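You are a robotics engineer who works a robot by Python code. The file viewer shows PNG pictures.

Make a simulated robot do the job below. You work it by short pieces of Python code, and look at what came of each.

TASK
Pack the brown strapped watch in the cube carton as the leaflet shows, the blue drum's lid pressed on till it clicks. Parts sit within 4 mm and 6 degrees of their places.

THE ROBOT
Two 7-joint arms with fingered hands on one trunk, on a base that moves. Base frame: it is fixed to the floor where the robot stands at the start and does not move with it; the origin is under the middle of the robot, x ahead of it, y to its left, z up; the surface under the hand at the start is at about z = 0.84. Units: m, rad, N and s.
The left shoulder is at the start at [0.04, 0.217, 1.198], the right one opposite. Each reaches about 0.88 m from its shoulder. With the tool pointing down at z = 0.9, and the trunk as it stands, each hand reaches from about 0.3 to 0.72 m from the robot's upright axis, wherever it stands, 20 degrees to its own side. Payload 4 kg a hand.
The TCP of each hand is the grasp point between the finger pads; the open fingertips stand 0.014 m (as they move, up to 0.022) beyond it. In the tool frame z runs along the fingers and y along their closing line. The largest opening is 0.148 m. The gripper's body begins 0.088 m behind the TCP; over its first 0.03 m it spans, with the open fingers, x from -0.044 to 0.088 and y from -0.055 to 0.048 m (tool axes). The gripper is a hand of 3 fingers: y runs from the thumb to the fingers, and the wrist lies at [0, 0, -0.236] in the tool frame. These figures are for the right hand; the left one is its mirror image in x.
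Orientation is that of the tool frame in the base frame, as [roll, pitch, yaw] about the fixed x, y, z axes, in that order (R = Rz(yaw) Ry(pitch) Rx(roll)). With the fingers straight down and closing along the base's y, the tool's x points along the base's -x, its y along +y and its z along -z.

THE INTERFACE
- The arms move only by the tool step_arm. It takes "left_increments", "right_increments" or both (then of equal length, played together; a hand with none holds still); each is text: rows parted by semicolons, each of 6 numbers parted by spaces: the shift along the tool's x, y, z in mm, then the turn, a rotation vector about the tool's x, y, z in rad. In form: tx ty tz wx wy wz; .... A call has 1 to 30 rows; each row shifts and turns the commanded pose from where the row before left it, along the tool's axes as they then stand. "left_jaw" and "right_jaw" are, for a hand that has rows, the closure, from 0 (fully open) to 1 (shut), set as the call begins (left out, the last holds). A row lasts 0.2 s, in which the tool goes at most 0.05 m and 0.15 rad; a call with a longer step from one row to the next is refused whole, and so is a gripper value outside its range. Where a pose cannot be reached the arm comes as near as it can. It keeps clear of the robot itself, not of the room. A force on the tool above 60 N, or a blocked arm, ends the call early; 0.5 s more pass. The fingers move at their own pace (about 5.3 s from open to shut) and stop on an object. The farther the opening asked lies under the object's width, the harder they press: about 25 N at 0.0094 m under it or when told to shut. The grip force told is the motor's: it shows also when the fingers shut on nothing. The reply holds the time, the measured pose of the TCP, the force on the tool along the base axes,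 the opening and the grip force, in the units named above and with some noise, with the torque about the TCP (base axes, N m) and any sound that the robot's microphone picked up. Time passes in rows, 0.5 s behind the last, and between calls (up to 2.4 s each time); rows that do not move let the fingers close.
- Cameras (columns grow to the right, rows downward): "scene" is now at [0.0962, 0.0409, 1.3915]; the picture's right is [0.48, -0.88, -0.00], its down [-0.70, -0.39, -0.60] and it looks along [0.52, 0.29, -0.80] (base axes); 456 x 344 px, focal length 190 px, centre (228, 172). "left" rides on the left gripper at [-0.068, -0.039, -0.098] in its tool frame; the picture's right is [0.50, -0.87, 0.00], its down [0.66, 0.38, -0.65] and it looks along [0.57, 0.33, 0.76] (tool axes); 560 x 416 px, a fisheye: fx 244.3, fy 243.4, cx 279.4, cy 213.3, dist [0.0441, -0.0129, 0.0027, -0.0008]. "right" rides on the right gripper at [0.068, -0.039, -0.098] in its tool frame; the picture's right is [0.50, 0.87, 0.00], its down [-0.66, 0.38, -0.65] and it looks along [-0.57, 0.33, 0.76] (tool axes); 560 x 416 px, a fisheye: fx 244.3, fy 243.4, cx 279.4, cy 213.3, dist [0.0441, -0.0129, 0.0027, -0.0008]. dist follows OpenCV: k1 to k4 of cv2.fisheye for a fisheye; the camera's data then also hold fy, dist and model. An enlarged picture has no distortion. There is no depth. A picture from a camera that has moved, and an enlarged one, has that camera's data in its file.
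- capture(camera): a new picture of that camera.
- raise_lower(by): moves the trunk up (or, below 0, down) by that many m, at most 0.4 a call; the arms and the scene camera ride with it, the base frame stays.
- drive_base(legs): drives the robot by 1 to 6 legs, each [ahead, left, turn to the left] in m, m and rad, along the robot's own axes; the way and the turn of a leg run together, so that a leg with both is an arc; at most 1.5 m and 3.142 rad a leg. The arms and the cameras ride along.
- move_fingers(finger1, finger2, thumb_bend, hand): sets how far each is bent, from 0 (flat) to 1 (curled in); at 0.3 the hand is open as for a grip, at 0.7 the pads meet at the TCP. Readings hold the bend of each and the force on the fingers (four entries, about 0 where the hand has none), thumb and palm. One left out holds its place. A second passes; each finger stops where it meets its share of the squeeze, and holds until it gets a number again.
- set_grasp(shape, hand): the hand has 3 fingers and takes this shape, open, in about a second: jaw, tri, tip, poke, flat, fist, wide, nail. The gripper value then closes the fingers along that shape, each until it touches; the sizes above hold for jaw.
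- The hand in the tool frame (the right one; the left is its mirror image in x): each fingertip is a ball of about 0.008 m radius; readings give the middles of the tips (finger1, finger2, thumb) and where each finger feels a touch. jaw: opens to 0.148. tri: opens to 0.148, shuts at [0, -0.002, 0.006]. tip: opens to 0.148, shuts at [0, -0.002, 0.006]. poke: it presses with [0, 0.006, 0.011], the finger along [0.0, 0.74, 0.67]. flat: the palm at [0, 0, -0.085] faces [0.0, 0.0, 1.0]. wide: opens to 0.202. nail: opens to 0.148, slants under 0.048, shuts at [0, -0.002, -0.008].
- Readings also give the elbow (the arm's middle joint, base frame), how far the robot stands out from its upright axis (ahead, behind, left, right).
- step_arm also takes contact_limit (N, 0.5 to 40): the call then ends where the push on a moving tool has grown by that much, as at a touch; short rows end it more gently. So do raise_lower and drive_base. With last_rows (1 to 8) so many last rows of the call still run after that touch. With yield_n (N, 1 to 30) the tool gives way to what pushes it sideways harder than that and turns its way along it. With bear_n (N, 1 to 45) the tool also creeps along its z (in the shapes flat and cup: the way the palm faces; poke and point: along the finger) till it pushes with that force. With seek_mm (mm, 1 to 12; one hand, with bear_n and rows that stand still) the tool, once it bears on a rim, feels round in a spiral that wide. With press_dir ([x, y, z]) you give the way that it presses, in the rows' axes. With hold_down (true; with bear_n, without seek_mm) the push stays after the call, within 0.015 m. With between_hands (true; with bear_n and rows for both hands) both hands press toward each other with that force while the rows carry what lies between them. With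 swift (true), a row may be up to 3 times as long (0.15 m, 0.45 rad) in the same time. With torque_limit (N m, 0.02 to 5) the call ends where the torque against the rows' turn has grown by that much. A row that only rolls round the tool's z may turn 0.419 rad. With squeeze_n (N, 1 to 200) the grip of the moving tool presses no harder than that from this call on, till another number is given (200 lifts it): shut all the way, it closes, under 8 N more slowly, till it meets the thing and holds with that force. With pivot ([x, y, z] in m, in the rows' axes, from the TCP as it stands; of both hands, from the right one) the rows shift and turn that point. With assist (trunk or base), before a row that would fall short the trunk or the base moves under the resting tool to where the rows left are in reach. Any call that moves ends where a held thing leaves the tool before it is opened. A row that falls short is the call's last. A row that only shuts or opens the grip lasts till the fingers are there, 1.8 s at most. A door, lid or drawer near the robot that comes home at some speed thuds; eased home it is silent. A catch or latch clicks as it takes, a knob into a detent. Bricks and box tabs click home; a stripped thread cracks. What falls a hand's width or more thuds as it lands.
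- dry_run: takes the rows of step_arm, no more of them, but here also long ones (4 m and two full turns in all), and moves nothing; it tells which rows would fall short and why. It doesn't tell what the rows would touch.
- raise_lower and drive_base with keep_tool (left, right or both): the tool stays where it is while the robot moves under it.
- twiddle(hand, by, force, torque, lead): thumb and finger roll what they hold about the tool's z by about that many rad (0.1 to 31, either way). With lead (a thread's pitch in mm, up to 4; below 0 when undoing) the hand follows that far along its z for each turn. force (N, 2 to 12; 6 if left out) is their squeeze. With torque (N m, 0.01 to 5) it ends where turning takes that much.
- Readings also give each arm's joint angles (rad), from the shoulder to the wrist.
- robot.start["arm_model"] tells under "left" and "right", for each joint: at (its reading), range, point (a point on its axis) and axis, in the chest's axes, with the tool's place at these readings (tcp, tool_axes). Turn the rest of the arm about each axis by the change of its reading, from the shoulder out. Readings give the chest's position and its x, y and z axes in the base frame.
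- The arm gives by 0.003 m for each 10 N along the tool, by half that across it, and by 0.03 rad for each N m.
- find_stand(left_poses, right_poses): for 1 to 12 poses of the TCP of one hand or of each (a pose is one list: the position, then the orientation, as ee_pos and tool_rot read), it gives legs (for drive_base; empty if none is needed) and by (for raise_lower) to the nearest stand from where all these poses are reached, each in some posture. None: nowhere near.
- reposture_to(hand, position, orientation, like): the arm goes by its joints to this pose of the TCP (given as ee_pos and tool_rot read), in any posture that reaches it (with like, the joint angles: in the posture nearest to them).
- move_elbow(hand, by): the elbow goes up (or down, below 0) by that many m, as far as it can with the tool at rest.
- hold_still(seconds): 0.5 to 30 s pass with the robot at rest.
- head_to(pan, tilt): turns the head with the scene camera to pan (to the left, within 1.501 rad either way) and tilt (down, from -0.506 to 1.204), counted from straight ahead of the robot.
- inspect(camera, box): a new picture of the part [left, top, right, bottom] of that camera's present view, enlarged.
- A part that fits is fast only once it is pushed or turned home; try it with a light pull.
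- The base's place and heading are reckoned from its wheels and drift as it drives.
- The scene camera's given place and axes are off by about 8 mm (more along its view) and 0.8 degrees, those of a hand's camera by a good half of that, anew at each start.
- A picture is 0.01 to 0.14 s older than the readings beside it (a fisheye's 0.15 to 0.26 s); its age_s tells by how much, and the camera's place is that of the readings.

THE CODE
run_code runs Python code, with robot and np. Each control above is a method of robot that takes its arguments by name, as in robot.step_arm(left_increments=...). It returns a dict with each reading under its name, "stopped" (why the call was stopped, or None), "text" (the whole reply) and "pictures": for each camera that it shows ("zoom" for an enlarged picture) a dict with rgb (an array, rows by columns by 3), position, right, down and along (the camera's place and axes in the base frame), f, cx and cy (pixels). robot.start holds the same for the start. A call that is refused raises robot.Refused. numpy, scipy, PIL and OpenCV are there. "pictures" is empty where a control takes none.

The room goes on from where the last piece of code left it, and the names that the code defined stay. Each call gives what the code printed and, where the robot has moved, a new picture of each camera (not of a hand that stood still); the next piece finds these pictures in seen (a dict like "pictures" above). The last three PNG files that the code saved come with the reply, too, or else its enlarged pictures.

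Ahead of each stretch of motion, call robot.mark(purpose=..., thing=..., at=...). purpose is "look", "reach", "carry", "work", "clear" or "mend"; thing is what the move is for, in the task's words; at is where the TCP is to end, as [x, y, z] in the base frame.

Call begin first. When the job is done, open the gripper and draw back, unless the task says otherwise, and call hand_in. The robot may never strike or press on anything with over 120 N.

Request:
begin()

```text
The code runs in /workdir/runs/start0.
clock: 0.0
left_ee_pos: [0.4464, 0.3998, 1.215]
left_tool_rot: [-3.141, -0.002, 3.141]
left_contact_force: [0.9, 0.1, 0.4]
left_moment: [0.01, 0.02, -0.02]
left_width: 0.148
left_grip_force: 0.1
left_shape: jaw
left_bend: [0.3, 0.3, 0.3]
left_finger forces: [0.1, 0.0, 0.1, 0.1, 0.0, 0.0]
left_fingertips: [[-0.0711, 0.0411, 0.0059], [0.0712, 0.041, 0.006], [-0.0003, -0.082, 0.0065]]
left_joint angles: [-0.36, 2.423, 0.382, 1.532, -1.351, 1.81, -1.878]
left_elbow: [0.1643, 0.4512, 1.4513]
right_ee_pos: [0.383, 0.0025, 1.1409]
right_tool_rot: [-3.141, -0.002, 3.141]
right_contact_force: [-0.5, -0.8, -0.5]
right_moment: [-0.04, -0.01, 0.0]
right_width: 0.1477
right_grip_force: 0.0
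right_shape: jaw
right_bend: [0.3, 0.3, 0.3]
right_finger forces: [0.0, 0.1, 0.1, 0.0, 0.0, 0.0]
right_fingertips: [[0.071, 0.0412, 0.006], [-0.0711, 0.0413, 0.0061], [-0.0003, -0.082, 0.0058]]
right_joint angles: [1.873, 0.229, -1.33, 1.848, -1.984, 2.217, 2.48]
right_elbow: [0.3842, -0.2695, 1.3124]
trunk travel left (down, up): [-0.369, 0.137]
robot x, y, heading: [-0.0008, -0.0009, -0.001]
stands out: [0.54, 0.276, 0.527, 0.328]
chest position: [0.0039, 0.0013, 1.1981]
chest axes: [[1.0, 0.0, -0.0041], [0.0, 1.0, -0.0015], [0.0041, 0.0015, 1.0]]
head pan, tilt: [0.504, 0.925]
at 0 s; pictures: scene, right, left
```

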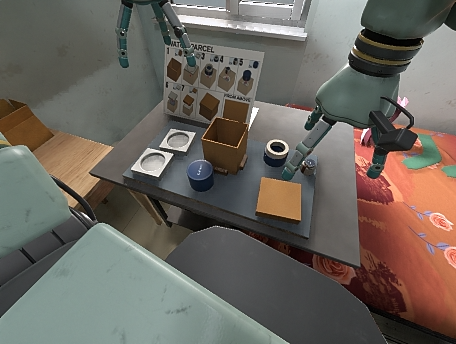

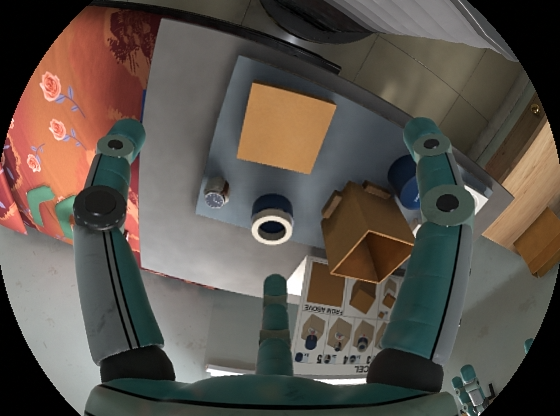

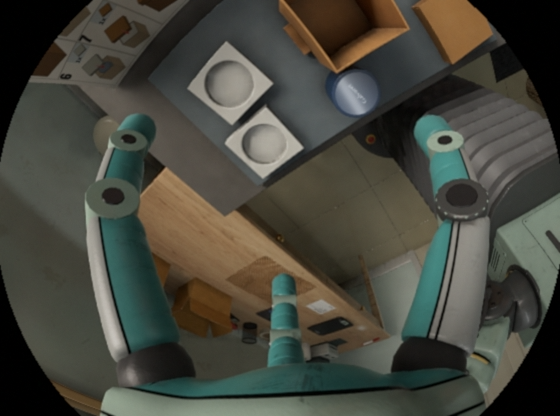

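```python
from PIL import Image
import cv2
def save(p,name,scale=1):
    im=Image.fromarray(p['rgb'])
    if scale!=1: im=im.resize((int(im.width*scale),int(im.height*scale)),Image.LANCZOS)
    im.save(name)
r=robot.inspect(camera='scene',box=[160,35,270,130]); z1=r['pictures']['zoom']; print(z1['rgb'].shape, {k:v for k,v in z1.items() if k!='rgb'}); save(z1,'a.png',2)
r=robot.inspect(camera='scene',box=[120,110,260,205]); z2=r['pictures']['zoom']; save(z2,'b.png',2)
r=robot.inspect(camera='scene',box=[240,125,340,230]); z3=r['pictures']['zoom']; save(z3,'c.png',2)
print(r['text'])
print(robot.start.keys())
for k,v in robot.start['pictures'].items(): print(k,{a:b for a,b in v.items() if a!='rgb'})
```

```text
(344, 456, 3) {'position': array([0.0962, 0.0409, 1.3915]), 'right': array([ 4.829e-01, -8.757e-01, -7.000e-04]), 'down': array([-0.7015, -0.3864, -0.5989]), 'along': array([ 0.5241,  0.2897, -0.8008]), 'f': 688.2, 'cx': 275.1, 'cy': 496.1, 'age_s': 0.1}
3.28 times; it has an f, cx and cy of its own
dict_keys(['stopped', 'text', 'clock', 'left_ee_pos', 'left_tool_rot', 'left_contact_force', 'left_moment', 'left_width', 'left_grip_force', 'left_shape', 'left_bend', 'left_finger forces', 'left_fingertips', 'left_joint angles', 'left_elbow', 'right_ee_pos', 'right_tool_rot', 'right_contact_force', 'right_moment', 'right_width', 'right_grip_force', 'right_shape', 'right_bend', 'right_finger forces', 'right_fingertips', 'right_joint angles', 'right_elbow', 'trunk travel left (down, up)', 'robot x, y, heading', 'stands out', 'chest position', 'chest axes', 'head pan, tilt', 'pictures', 'arm_model'])
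scene {'position': array([0.0962, 0.0409, 1.3915]), 'right': array([ 4.829e-01, -8.757e-01, -7.000e-04]), 'down': array([-0.7015, -0.3864, -0.5989]), 'along': array([ 0.5241,  0.2897, -0.8008]), 'f': 190.1, 'cx': 228.0, 'cy': 172.0, 'age_s': 0.1}
right {'position': array([ 0.3174, -0.0362,  1.2391]), 'right': array([-0.4982,  0.867 ,  0.0018]), 'down': array([0.6574, 0.3764, 0.6528]), 'along': array([ 0.5654,  0.3265, -0.7575]), 'f': 244.3, 'cx': 279.4, 'cy': 213.3, 'fy': 243.4, 'dist': array([ 0.0441, -0.0129,  0.0027, -0.0008]), 'model': 'fisheye', 'age_s': 0.216}
left {'position': array([0.515 , 0.3585, 1.3119]), 'right': array([-0.5003, -0.8658,  0.001 ]), 'down': array([-0.6549,  0.3791,  0.6537]), 'along': array([-0.5664,  0.3265, -0.7568]), 'f': 244.3, 'cx': 279.4, 'cy': 213.3, 'fy': 243.4, 'dist': array([ 0.0441, -0.0129,  0.0027, -0.0008]), 'model': 'fisheye', 'age_s': 0.237}
at 0 s; pictures: a.png, b.png, c.png
```

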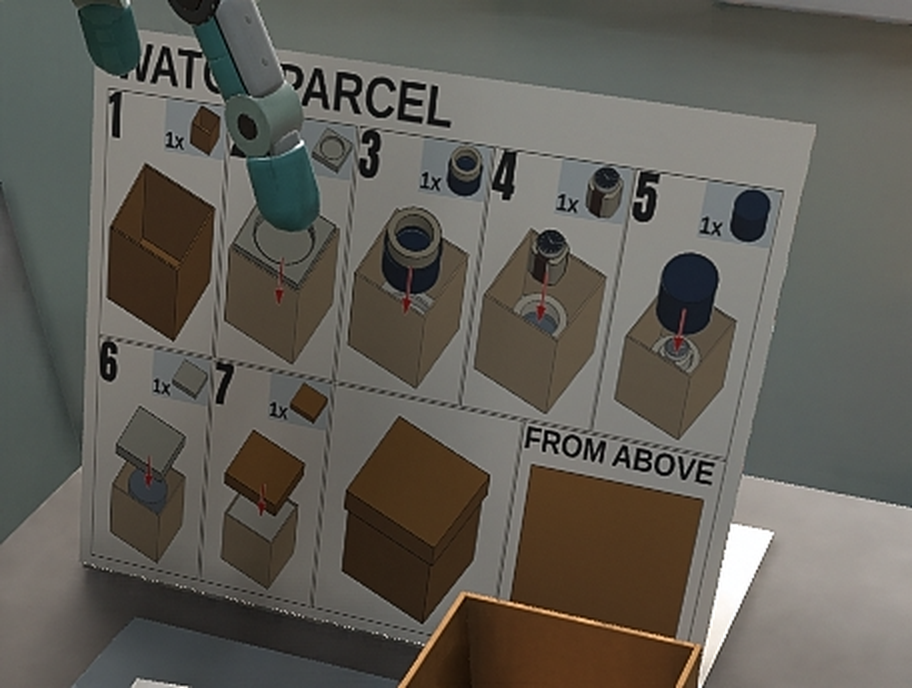

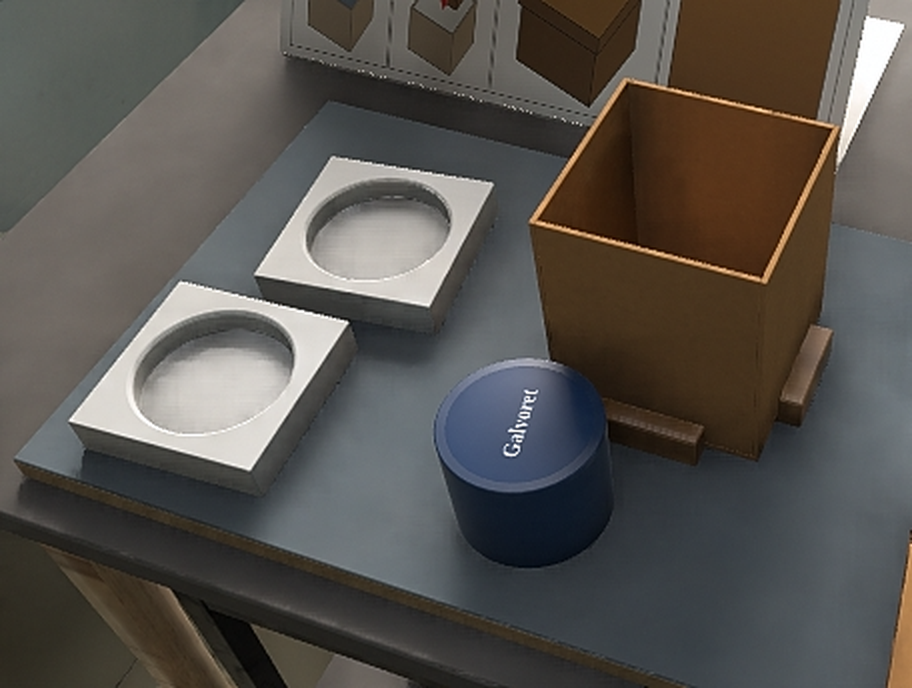

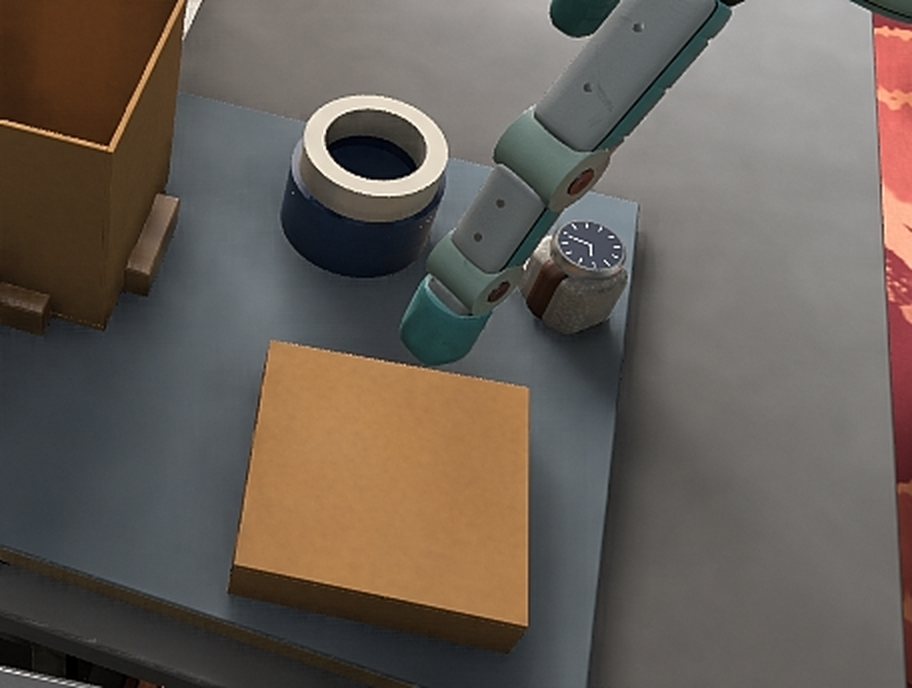

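```python
def insp(cam,box,name,scale=2):
    r=robot.inspect(camera=cam,box=box); z=r['pictures']['zoom']; save(z,name,scale); return z
insp('scene',[163,50,215,90],'a.png',2.5)
insp('scene',[205,55,262,98],'b.png',2.5)
insp('scene',[163,82,223,125],'c.png',2.5)
```

```text
at 0 s; pictures: a.png, b.png, c.png
```

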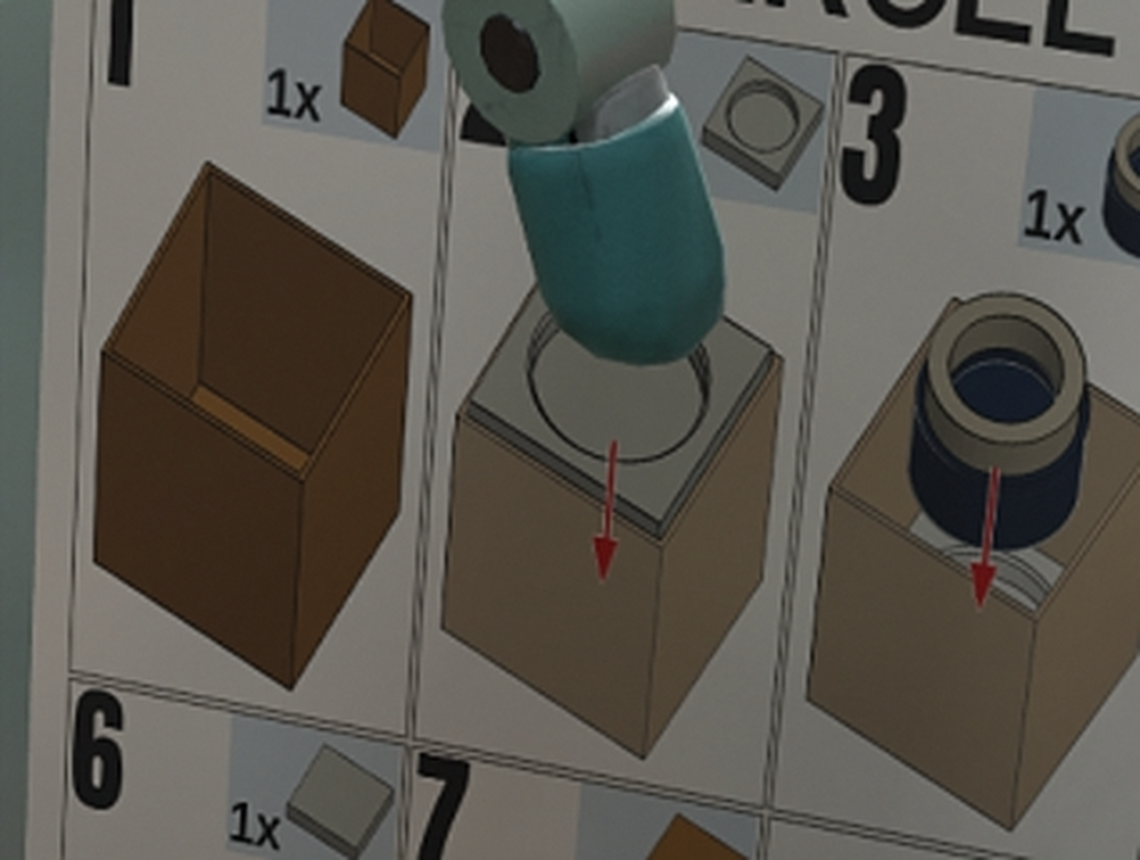

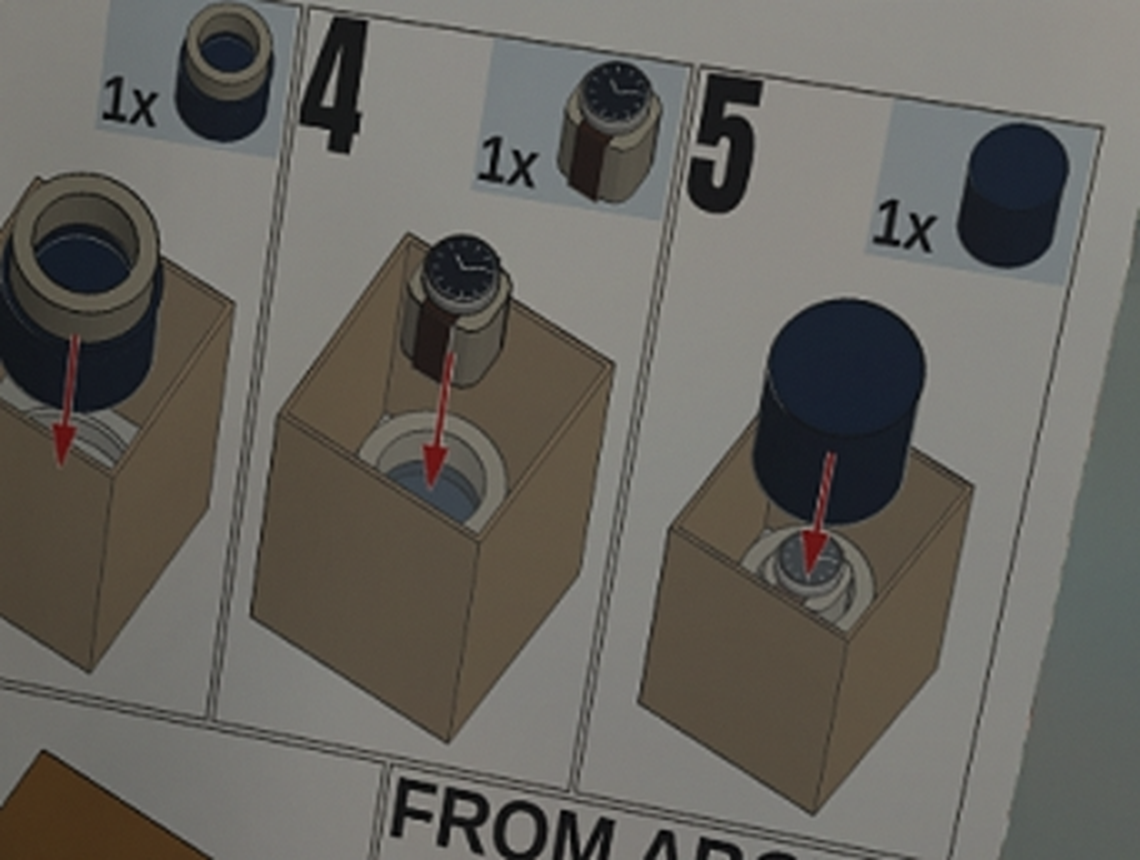

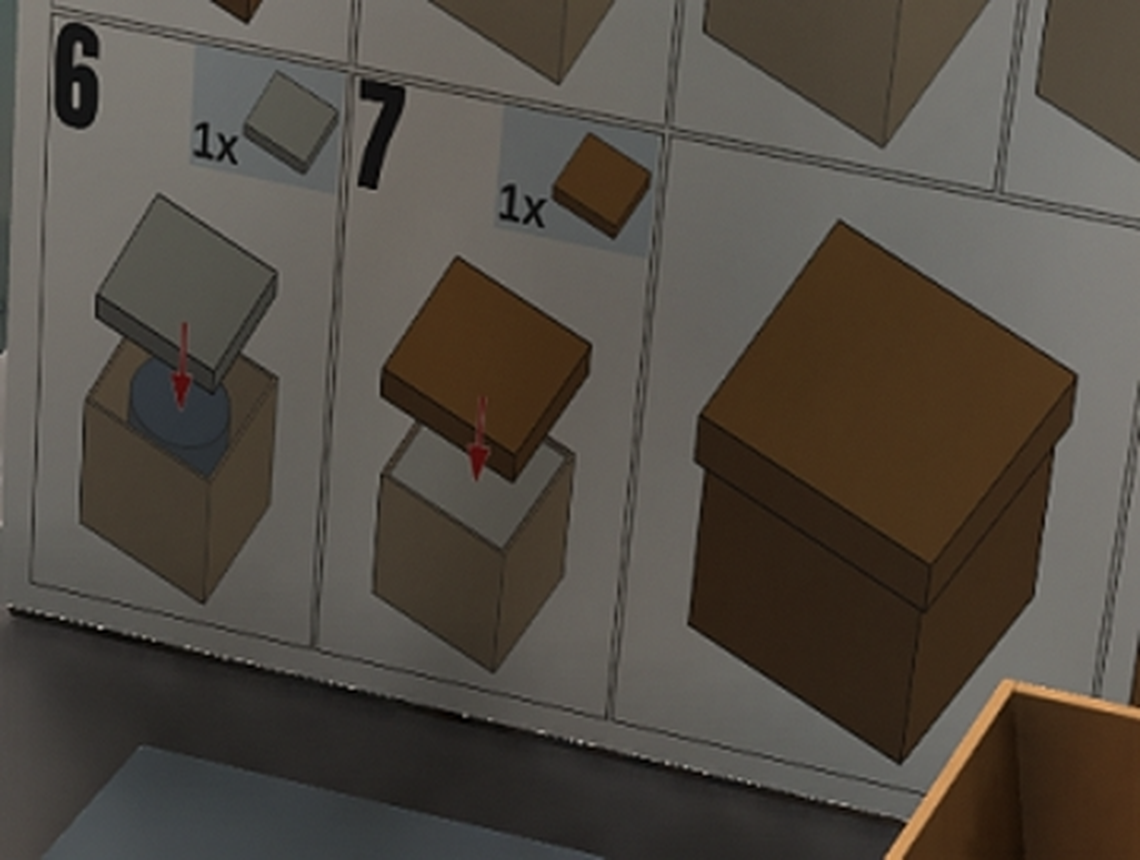

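```python
zr1=insp('right',[180,150,320,260],'a.png',2)
zr2=insp('right',[300,160,450,300],'b.png',2)
zl1=insp('left',[170,30,330,190],'c.png',2)
for z in (zr1,zr2,zl1): print(z['rgb'].shape,{k:v for k,v in z.items() if k!='rgb'})
print(robot.start['arm_model'])
```

```text
(560, 560, 3) {'position': array([ 0.3174, -0.0362,  1.2391]), 'right': array([-0.4982,  0.867 ,  0.0018]), 'down': array([0.6574, 0.3764, 0.6528]), 'along': array([ 0.5654,  0.3265, -0.7575]), 'f': 921.7, 'cx': 402.2, 'cy': 314.6, 'age_s': 0.216}
(560, 560, 3) {'position': array([ 0.3174, -0.0362,  1.2391]), 'right': array([-0.4982,  0.867 ,  0.0018]), 'down': array([0.6574, 0.3764, 0.6528]), 'along': array([ 0.5654,  0.3265, -0.7575]), 'f': 723.9, 'cx': -61.5, 'cy': 215.9, 'age_s': 0.216}
(560, 560, 3) {'position': array([0.515 , 0.3585, 1.3119]), 'right': array([-0.5003, -0.8658,  0.001 ]), 'down': array([-0.6549,  0.3791,  0.6537]), 'along': array([-0.5664,  0.3265, -0.7568]), 'f': 629.6, 'cx': 384.3, 'cy': 620.6, 'age_s': 0.237}
{'left': {'at': [-0.35989, 2.42217, 0.3824, 1.53292, -1.35106, 1.80956, -1.8785], 'range': [[-1.15192, 2.96706], [-0.40143, 2.56563], [-2.56563, 2.56563], [0.03491, 2.51327], [-2.86234, 2.86234], [-2.86234, 2.86234], [-3.00197, 3.00197]], 'point': [[0.0351, 0.1447, 0.0012], [0.0351, 0.2148, 0.0013], [0.0639, 0.2869, 0.0786], [0.1596, 0.4466, 0.2564], [0.2521, 0.444, 0.2718], [0.4343, 0.3958, 0.2592], [0.4347, 0.3959, 0.2042]], 'axis': [[0.0, -1.0, -0.0015], [0.9373, 0.0005, -0.3484], [-0.2621, -0.6579, -0.7061], [0.1367, 0.6989, -0.702], [-0.9645, 0.2555, 0.0665], [-0.2658, 0.8243, 0.5], [-0.0071, -0.002, 1.0]], 'slides': [False, False, False, False, False, False, False], 'tcp': [0.436, 0.3962, 0.0235], 'tool_axes': [[-1.0, 0.0, -0.0071], [0.0, 1.0, 0.002], [0.0071, 0.002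, -1.0]]}, 'right': {'at': [1.87221, 0.22846, -1.32924, 1.84883, -1.98496, 2.21709, 2.48064], 'range': [[-1.15192, 2.96706], [-0.40143, 2.56563], [-2.56563, 2.56563], [0.03491, 2.51327], [-2.86234, 2.86234], [-2.86234, 2.86234], [-3.00197, 3.00197]], 'point': [[0.0351, -0.1482, 0.0008], [0.0351, -0.2183, 0.0007], [0.1369, -0.2432, 0.0327], [0.3786, -0.2727, 0.1164], [0.3957, -0.1852, 0.1454], [0.3725, -0.0017, 0.1839], [0.3728, -0.0015, 0.1289]], 'axis': [[0.0, -1.0, -0.0015], [0.3007, 0.0014, -0.9537], [0.929, -0.2269, 0.2925], [-0.3436, -0.2343, 0.9094], [-0.1225, 0.9713, 0.204], [-0.6797, 0.5347, -0.5022], [0.0056, 0.0033, -1.0]], 'slides': [False, False, False, False, False, False, False], 'tcp': [0.3738, -0.0009, -0.0517], 'tool_axes': [[-1.0, 0.002, -0.0056], [0.002, 1.0, 0.0033], [0.0056, 0.0033, -1.0]]}}
at 0 s; pictures: a.png, b.png, c.png
```

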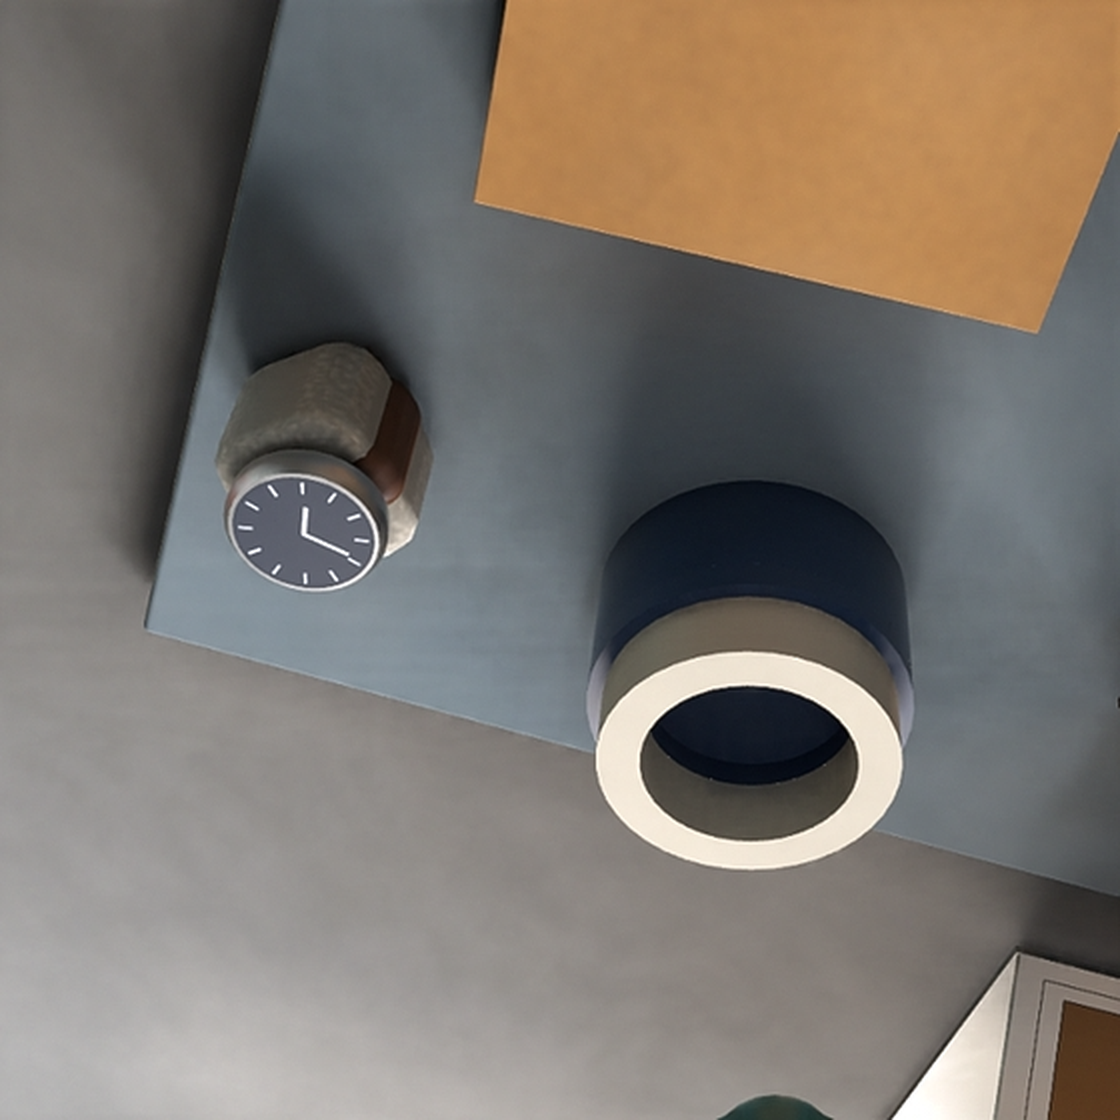

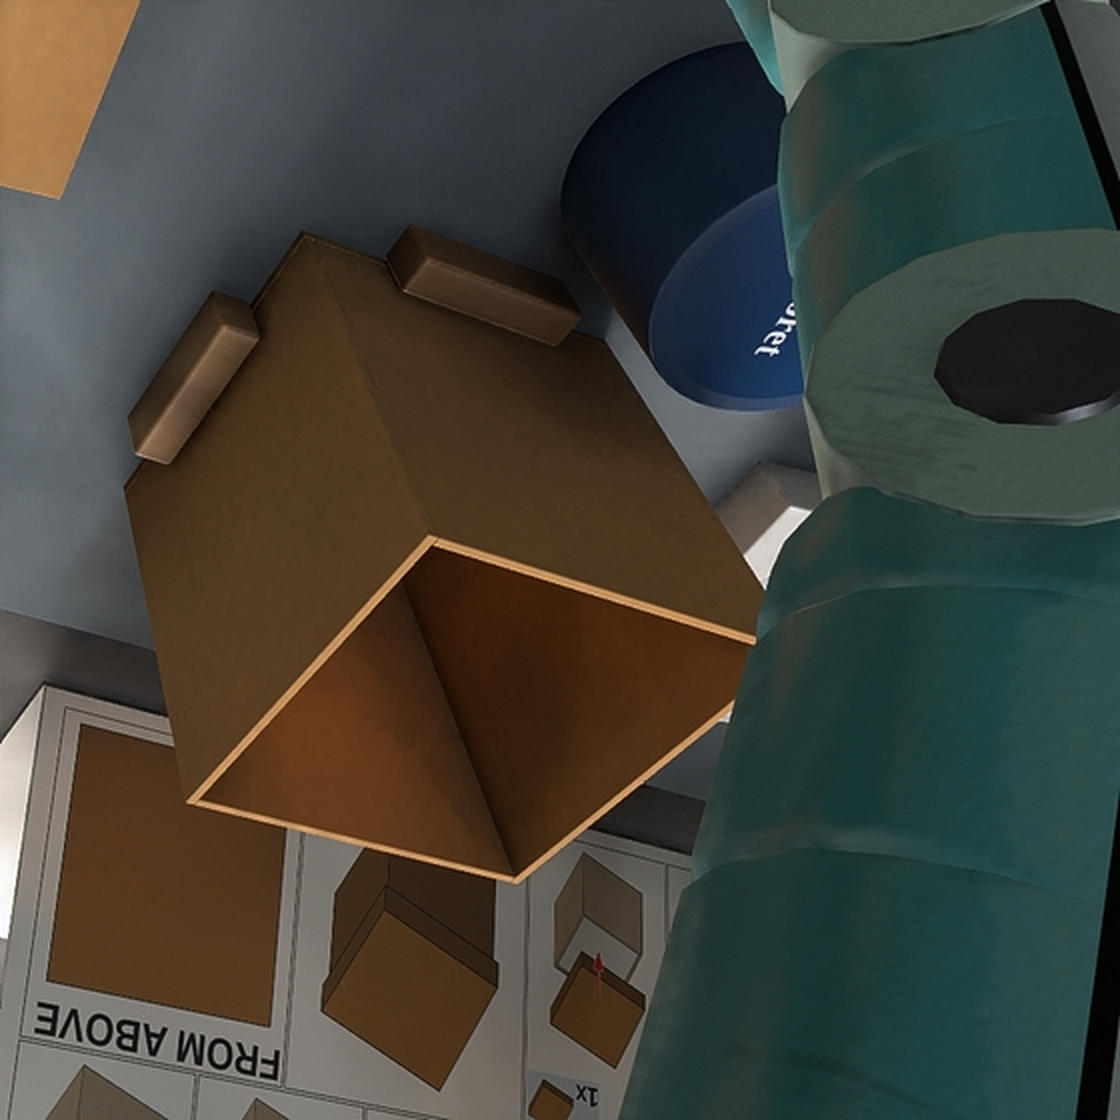

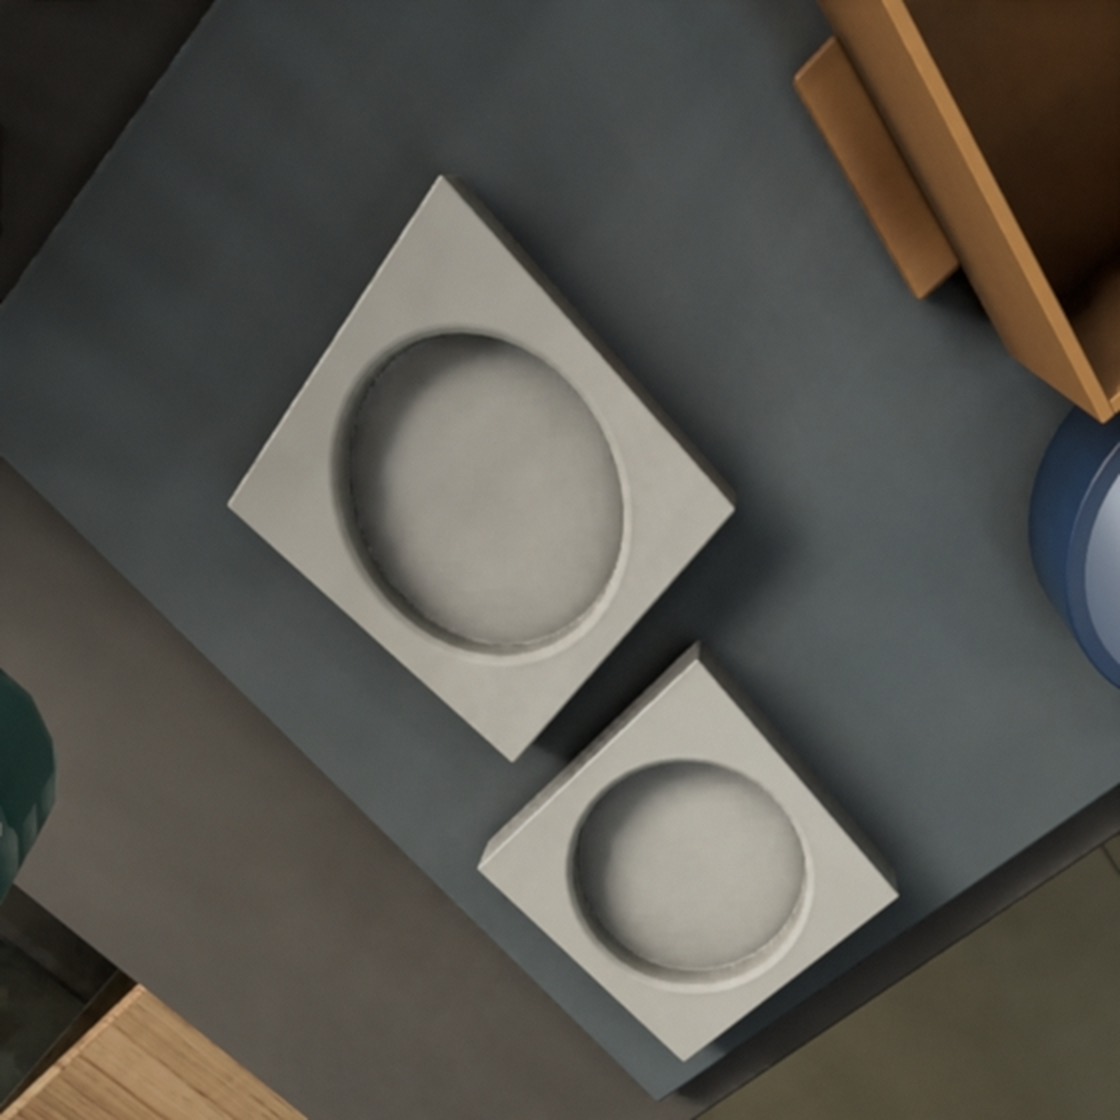

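```python
zl2=insp('left',[270,0,420,125],'a.png',2)
zr3=insp('right',[190,45,350,200],'b.png',2)
zl3=insp('left',[390,0,520,90],'c.png',2)
for z in (zl2,zr3,zl3): print(z['rgb'].shape,{k:v for k,v in z.items() if k!='rgb'})
```

```text
(560, 560, 3) {'position': array([0.515 , 0.3585, 1.3119]), 'right': array([-0.5003, -0.8658,  0.001 ]), 'down': array([-0.6549,  0.3791,  0.6537]), 'along': array([-0.5664,  0.3265, -0.7568]), 'f': 580.0, 'cx': 38.8, 'cy': 778.7, 'age_s': 0.237}
(560, 560, 3) {'position': array([ 0.3174, -0.0362,  1.2391]), 'right': array([-0.4982,  0.867 ,  0.0018]), 'down': array([0.6574, 0.3764, 0.6528]), 'along': array([ 0.5654,  0.3265, -0.7575]), 'f': 702.1, 'cx': 315.3, 'cy': 597.1, 'age_s': 0.216}
(560, 560, 3) {'position': array([0.515 , 0.3585, 1.3119]), 'right': array([-0.5003, -0.8658,  0.001 ]), 'down': array([-0.6549,  0.3791,  0.6537]), 'along': array([-0.5664,  0.3265, -0.7568]), 'f': 345.9, 'cx': -181.9, 'cy': 741.6, 'age_s': 0.237}
at 0 s; pictures: a.png, b.png, c.png
```

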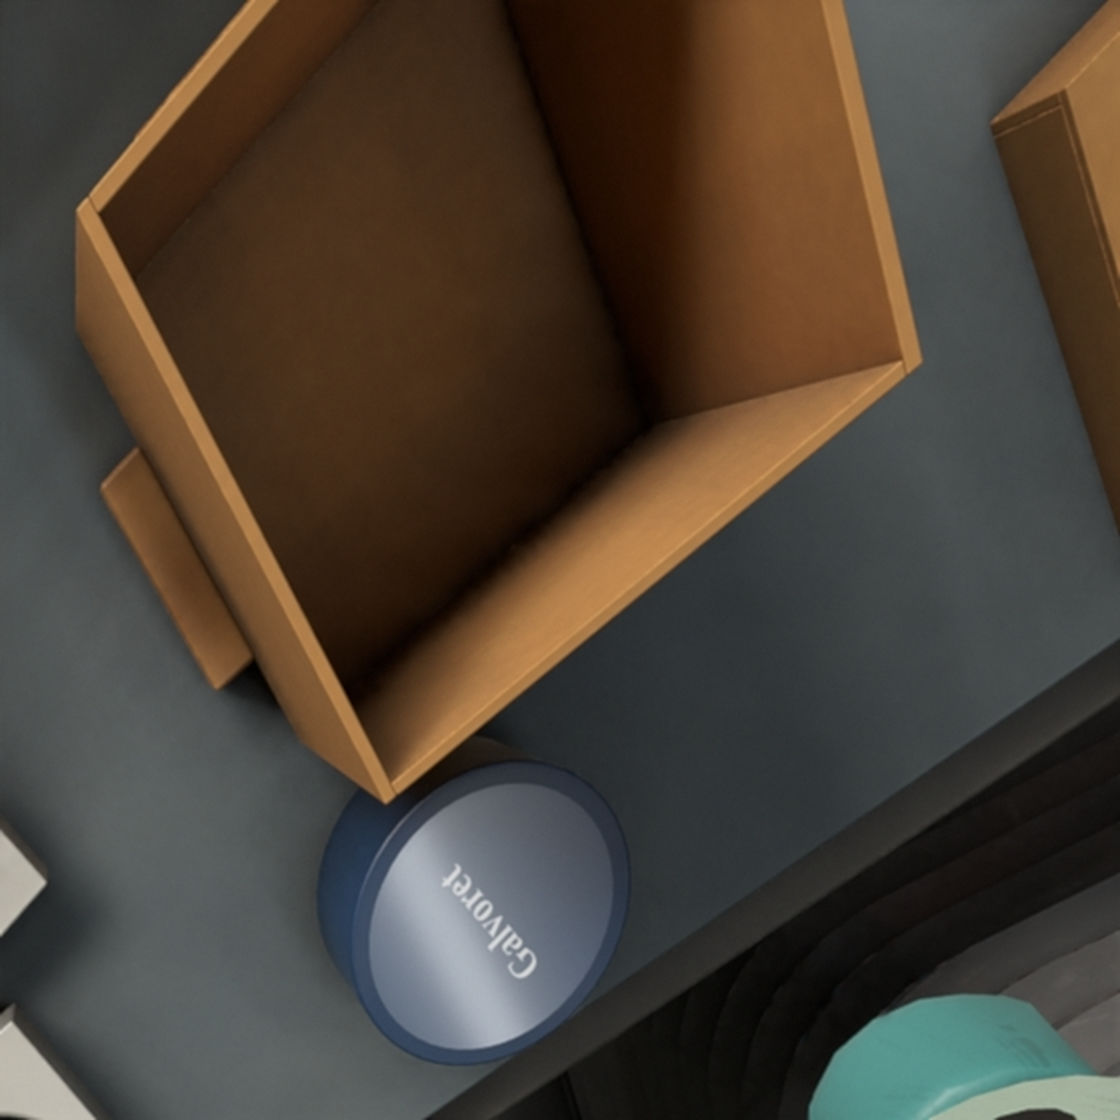

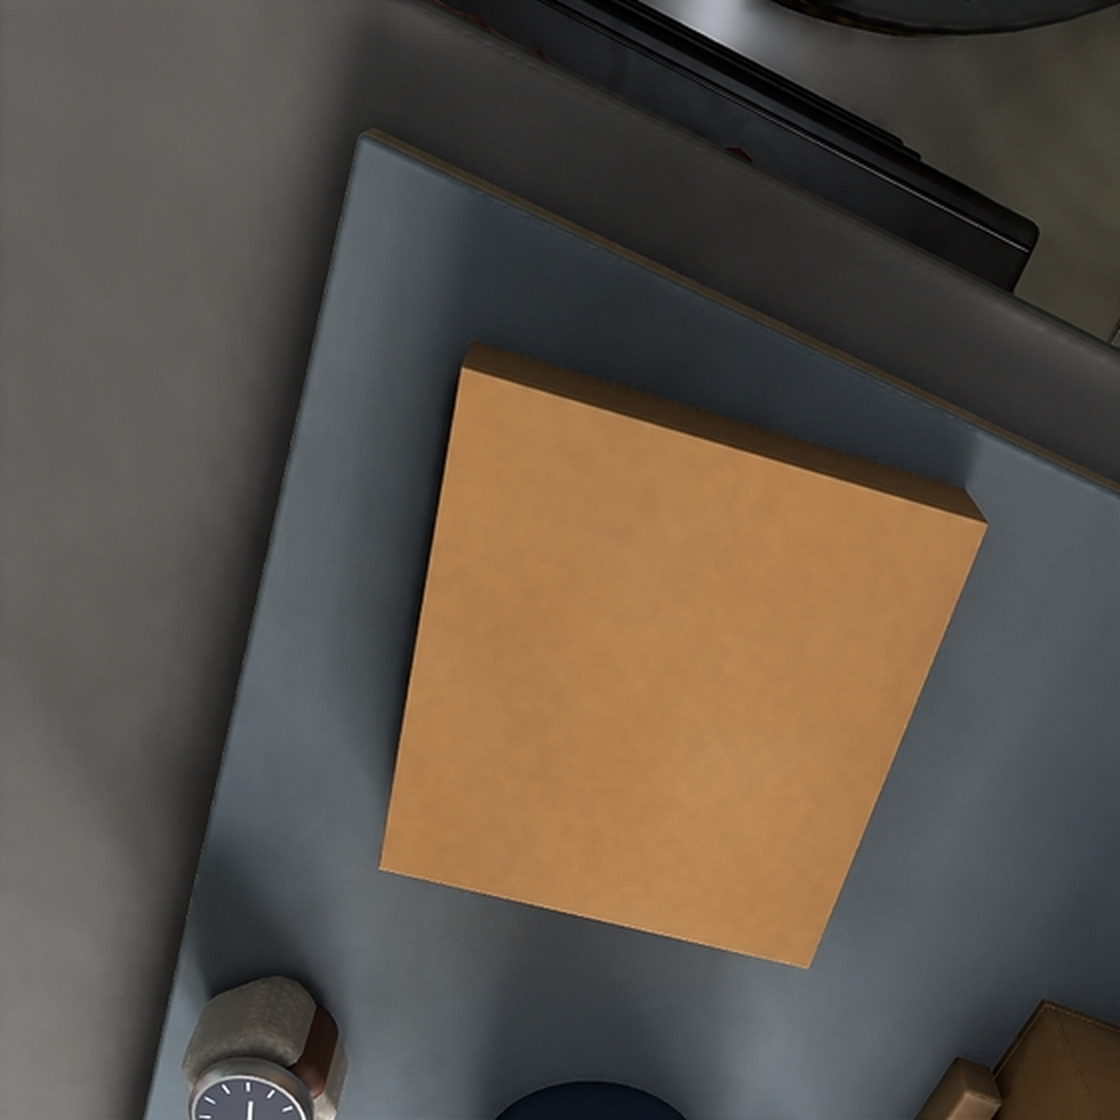

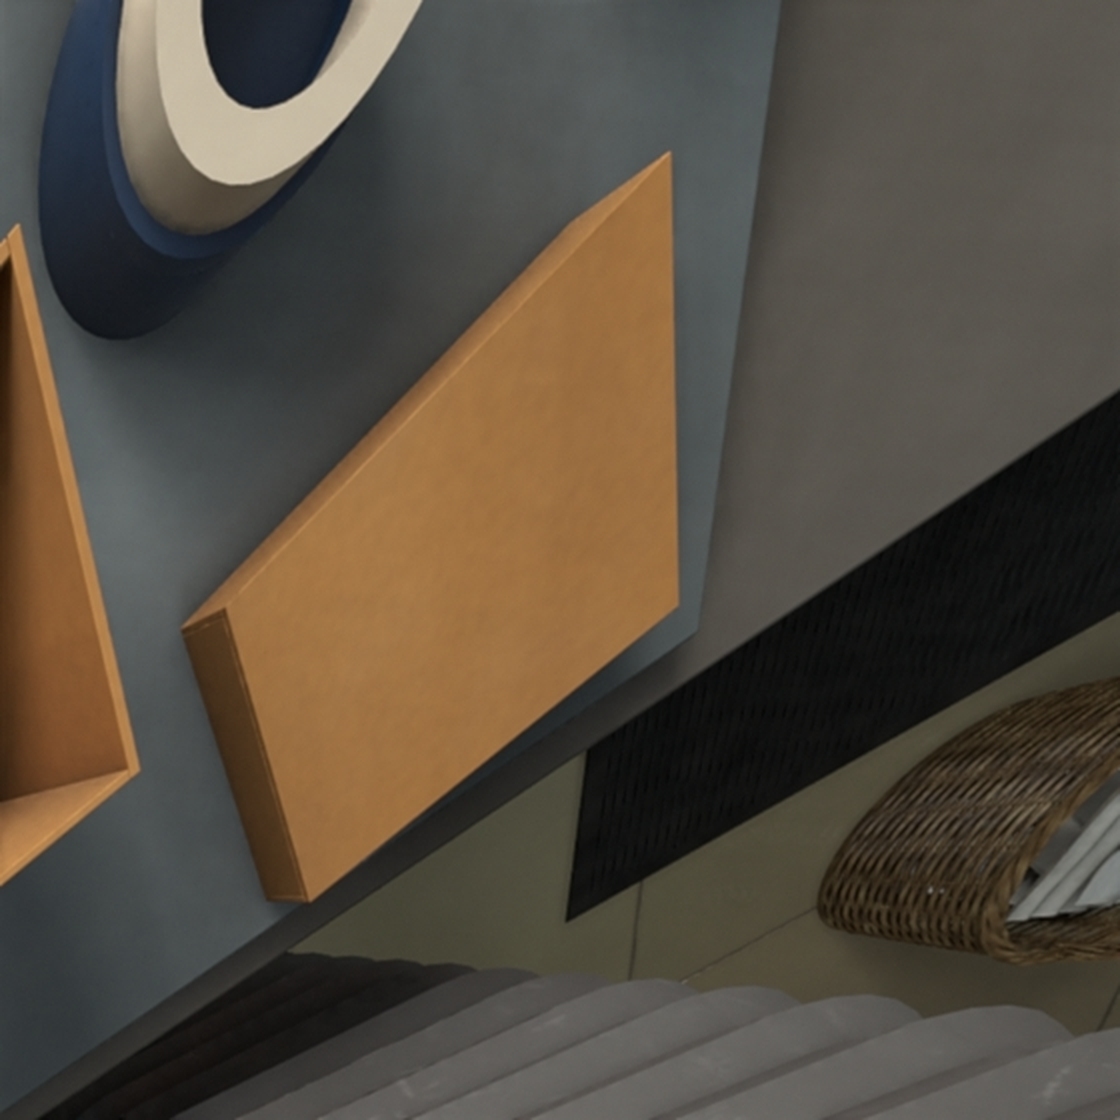

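```python
from scipy.spatial.transform import Rotation as Rot
from scipy.optimize import least_squares
np.set_printoptions(precision=4,suppress=True,linewidth=160)
def camR(p):
    M=np.stack([p['right'],p['down'],p['along']],1); U,S,Vt=np.linalg.svd(M); return U@Vt
def proj(p,X,corr=None,s=2):
    R=camR(p); c=np.array(p['position'],float)
    if corr is not None:
        c=c+R@corr[:3]; R=R@Rot.from_rotvec(corr[3:6]).as_matrix()
    q=(np.atleast_2d(X)-c)@R
    return np.squeeze(np.stack([p['f']*q[:,0]/q[:,2]+p['cx'],p['f']*q[:,1]/q[:,2]+p['cy']],1)*s)
def ray(p,uv,corr=None,s=2):
    R=camR(p); c=np.array(p['position'],float)
    if corr is not None:
        c=c+R@corr[:3]; R=R@Rot.from_rotvec(corr[3:6]).as_matrix()
    d=R@np.array([(uv[0]/s-p['cx'])/p['f'],(uv[1]/s-p['cy'])/p['f'],1]); return c,d/np.linalg.norm(d)
def onz(p,uv,z,corr=None,s=2):
    c,d=ray(p,uv,corr,s); return c+d*(z-c[2])/d[2]
def tri(rays):
    A=np.zeros((3,3));b=np.zeros(3)
    for c,d in rays:
        M=np.eye(3)-np.outer(d,d);A+=M;b+=M@c
    return np.linalg.solve(A,b)
obs={
'cNL':[('s',z2,(530,221)),('l',zl2,(386,803)),('l',zl1,(1103,421))],
'cNR':[('s',z2,(766,283)),('r',zr2,(431,535)),('l',zl2,(921,363)),('l',zl3,(139,771))],
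'cFR':[('s',z2,(839,125)),('r',zr2,(187,803)),('l',zl3,(18,225))],
'cFL':[('s',z2,(626,79)),('r',zr2,(516,884)),('l',zl2,(78,208))],
'cNRb':[('s',z2,(757,461)),('r',zr2,(302,232))],
'cNLb':[('l',zl2,(300,741)),('r',zr2,(604,338))],
'lFL':[('s',z3,(271,340)),('r',zr3,(808,968)),('l',zl3,(227,608))],
'lFR':[('s',z3,(529,387)),('r',zr3,(380,868)),('l',zl3,(671,151))],
'lNR':[('s',z3,(527,627)),('r',zr3,(462,367)),('l',zl3,(679,605))],
'lNL':[('s',z3,(234,564)),('r',zr3,(988,524)),('l',zl3,(309,902))],
'lNLb':[('s',z3,(229,594)),('r',zr3,(967,489)),('l',zl3,(270,900))],
'lNRb':[('s',z3,(510,653)),('r',zr3,(472,345))],
'AFL':[('s',z2,(331,156)),('l',zl1,(228,504))],
'AFR':[('s',z2,(495,182)),('l',zl1,(442,175))],
'ANR':[('s',z2,(432,307)),('l',zl1,(735,509))],
'ANL':[('s',z2,(255,275)),('l',zl1,(513,762))],
'BFL':[('s',z2,(181,282)),('l',zl1,(478,866))],
'BFR':[('s',z2,(349,321)),('l',zl1,(697,657))],
'BNR':[('s',z2,(250,471)),('l',zl1,(899,895))],
'BNL':[('s',z2,(69,422)),('l',zl1,(685,1061))],
'mNR':[('r',zr3,(362,135)),('l',zl3,(697,630))],
'mFR':[('r',zr1,(146,628)),('s',z3,(640,203))],
'mNL':[('s',z2,(15,461)),('l',zl1,(660,1098))],
}
names=list(obs)
X0=np.array([tri([ray(p,uv) for _,p,uv in obs[n]]) for n in names])
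def res(x):
    C={'s':x[0:6],'l':x[6:12],'r':x[12:18]}; X=x[18:].reshape(-1,3); out=[]
    for i,n in enumerate(names):
        for k,p,uv in obs[n]:
            c,d=ray(p,uv,C[k]); v=X[i]-c
            out+=list(np.cross(d,v)/0.0004)
    out+=list(C['s'][:3]/0.006)+list(C['s'][3:]/0.009)
    for k in 'lr': out+=list(C[k][:3]/0.003)+list(C[k][3:]/0.005)
    return np.array(out)
sol=least_squares(res,np.r_[np.zeros(18),X0.ravel()])
C={'s':sol.x[0:6],'l':sol.x[6:12],'r':sol.x[12:18]}; P=dict(zip(names,sol.x[18:].reshape(-1,3)))
print(C, np.sqrt(np.mean(sol.fun**2)))
for n,x0 in zip(names,X0): print(n,P[n],x0)
for pre in 'clAB':
    q=[P[pre+k] for k in ('NL','NR','FR','FL')]
    print(pre,np.mean(q,0),[round(np.linalg.norm(q[i]-q[(i+1)%4]),4) for i in range(4)],[round(np.degrees(np.arctan2(*(q[(i+1)%4]-q[i])[1::-1]))%90,1) for i in range(4)])
```

```text
{'s': array([ 0.0067, -0.0036,  0.0052,  0.0085, -0.0013,  0.0096]), 'l': array([-0.0007,  0.0002, -0.0007,  0.0055,  0.0002, -0.0001]), 'r': array([ 0.0017, -0.0018, -0.0014,  0.0054,  0.0029, -0.0006])} 0.4268317414948871
cNL [0.4431 0.3172 0.9918] [0.438  0.3185 0.9843]
cNR [0.4595 0.2021 0.9912] [0.4577 0.203  0.9892]
cFR [0.5748 0.219  0.991 ] [0.5736 0.2202 0.989 ]
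cFL [0.5585 0.3336 0.99  ] [0.5574 0.3356 0.987 ]
cNRb [0.4602 0.2029 0.8555] [0.4715 0.215  0.8284]
cNLb [0.4422 0.3176 0.8549] [0.4437 0.3171 0.8588]
lFL [0.4735 0.1172 0.8867] [0.4723 0.1177 0.8835]
lFR [ 0.5065 -0.003   0.8861] [ 0.5056 -0.0031  0.8835]
lNR [ 0.386  -0.0357  0.8858] [ 0.3848 -0.0366  0.8816]
lNL [0.3535 0.0852 0.8863] [0.3518 0.0855 0.8817]
lNLb [0.3531 0.0844 0.8581] [0.3512 0.0845 0.8532]
lNRb [ 0.3866 -0.0361  0.857 ] [ 0.3971 -0.039   0.822 ]
AFL [0.5295 0.5387 0.8797] [0.5261 0.5487 0.8627]
AFR [0.5566 0.4334 0.8808] [0.5532 0.4389 0.8674]
ANR [0.4527 0.4061 0.8803] [0.4467 0.4103 0.8683]
ANL [0.4253 0.5109 0.8804] [0.4185 0.5186 0.8658]
BFL [0.4015 0.5453 0.8796] [0.3939 0.5542 0.8644]
BFR [0.4222 0.4392 0.8809] [0.4154 0.4443 0.8682]
BNR [0.3161 0.4187 0.881 ] [0.3069 0.4226 0.8699]
BNL [0.2955 0.5242 0.8811] [0.2852 0.5312 0.8681]
mNR [ 0.3633 -0.0741  0.8541] [ 0.3646 -0.0721  0.8566]
mFR [ 0.6868 -0.0271  0.8547] [ 0.7312 -0.0291  0.8104]
mNL [0.2719 0.5537 0.8558] [0.2608 0.5615 0.8419]
c [0.509 0.268 0.991] [np.float64(0.1163), np.float64(0.1166), np.float64(0.1158), np.float64(0.1166)] [np.float64(8.1), np.float64(8.3), np.float64(8.1), np.float64(8.1)]
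l [0.4299 0.0409 0.8862] [np.float64(0.1252), np.float64(0.1249), np.float64(0.1247), np.float64(0.1241)] [np.float64(15.0), np.float64(15.2), np.float64(15.4), np.float64(14.9)]
A [0.491  0.4723 0.8803] [np.float64(0.1083), np.float64(0.1074), np.float64(0.1087), np.float64(0.1078)] [np.float64(14.6), np.float64(14.7), np.float64(14.4), np.float64(14.9)]
B [0.3589 0.4819 0.8807] [np.float64(0.1075), np.float64(0.1081), np.float64(0.1081), np.float64(0.1081)] [np.float64(11.0), np.float64(10.9), np.float64(11.1), np.float64(11.2)]
at 0 s; pictures: none, as the robot has not moved
```

```python
zs_lid=insp('scene',[175,152,229,196],'a.png',2)
zs_base=insp('scene',[255,133,325,183],'b.png',2)
zr_w=insp('right',[192,168,242,218],'c.png',2)
```

```text
at 0 s; pictures: a.png, b.png, c.png
```

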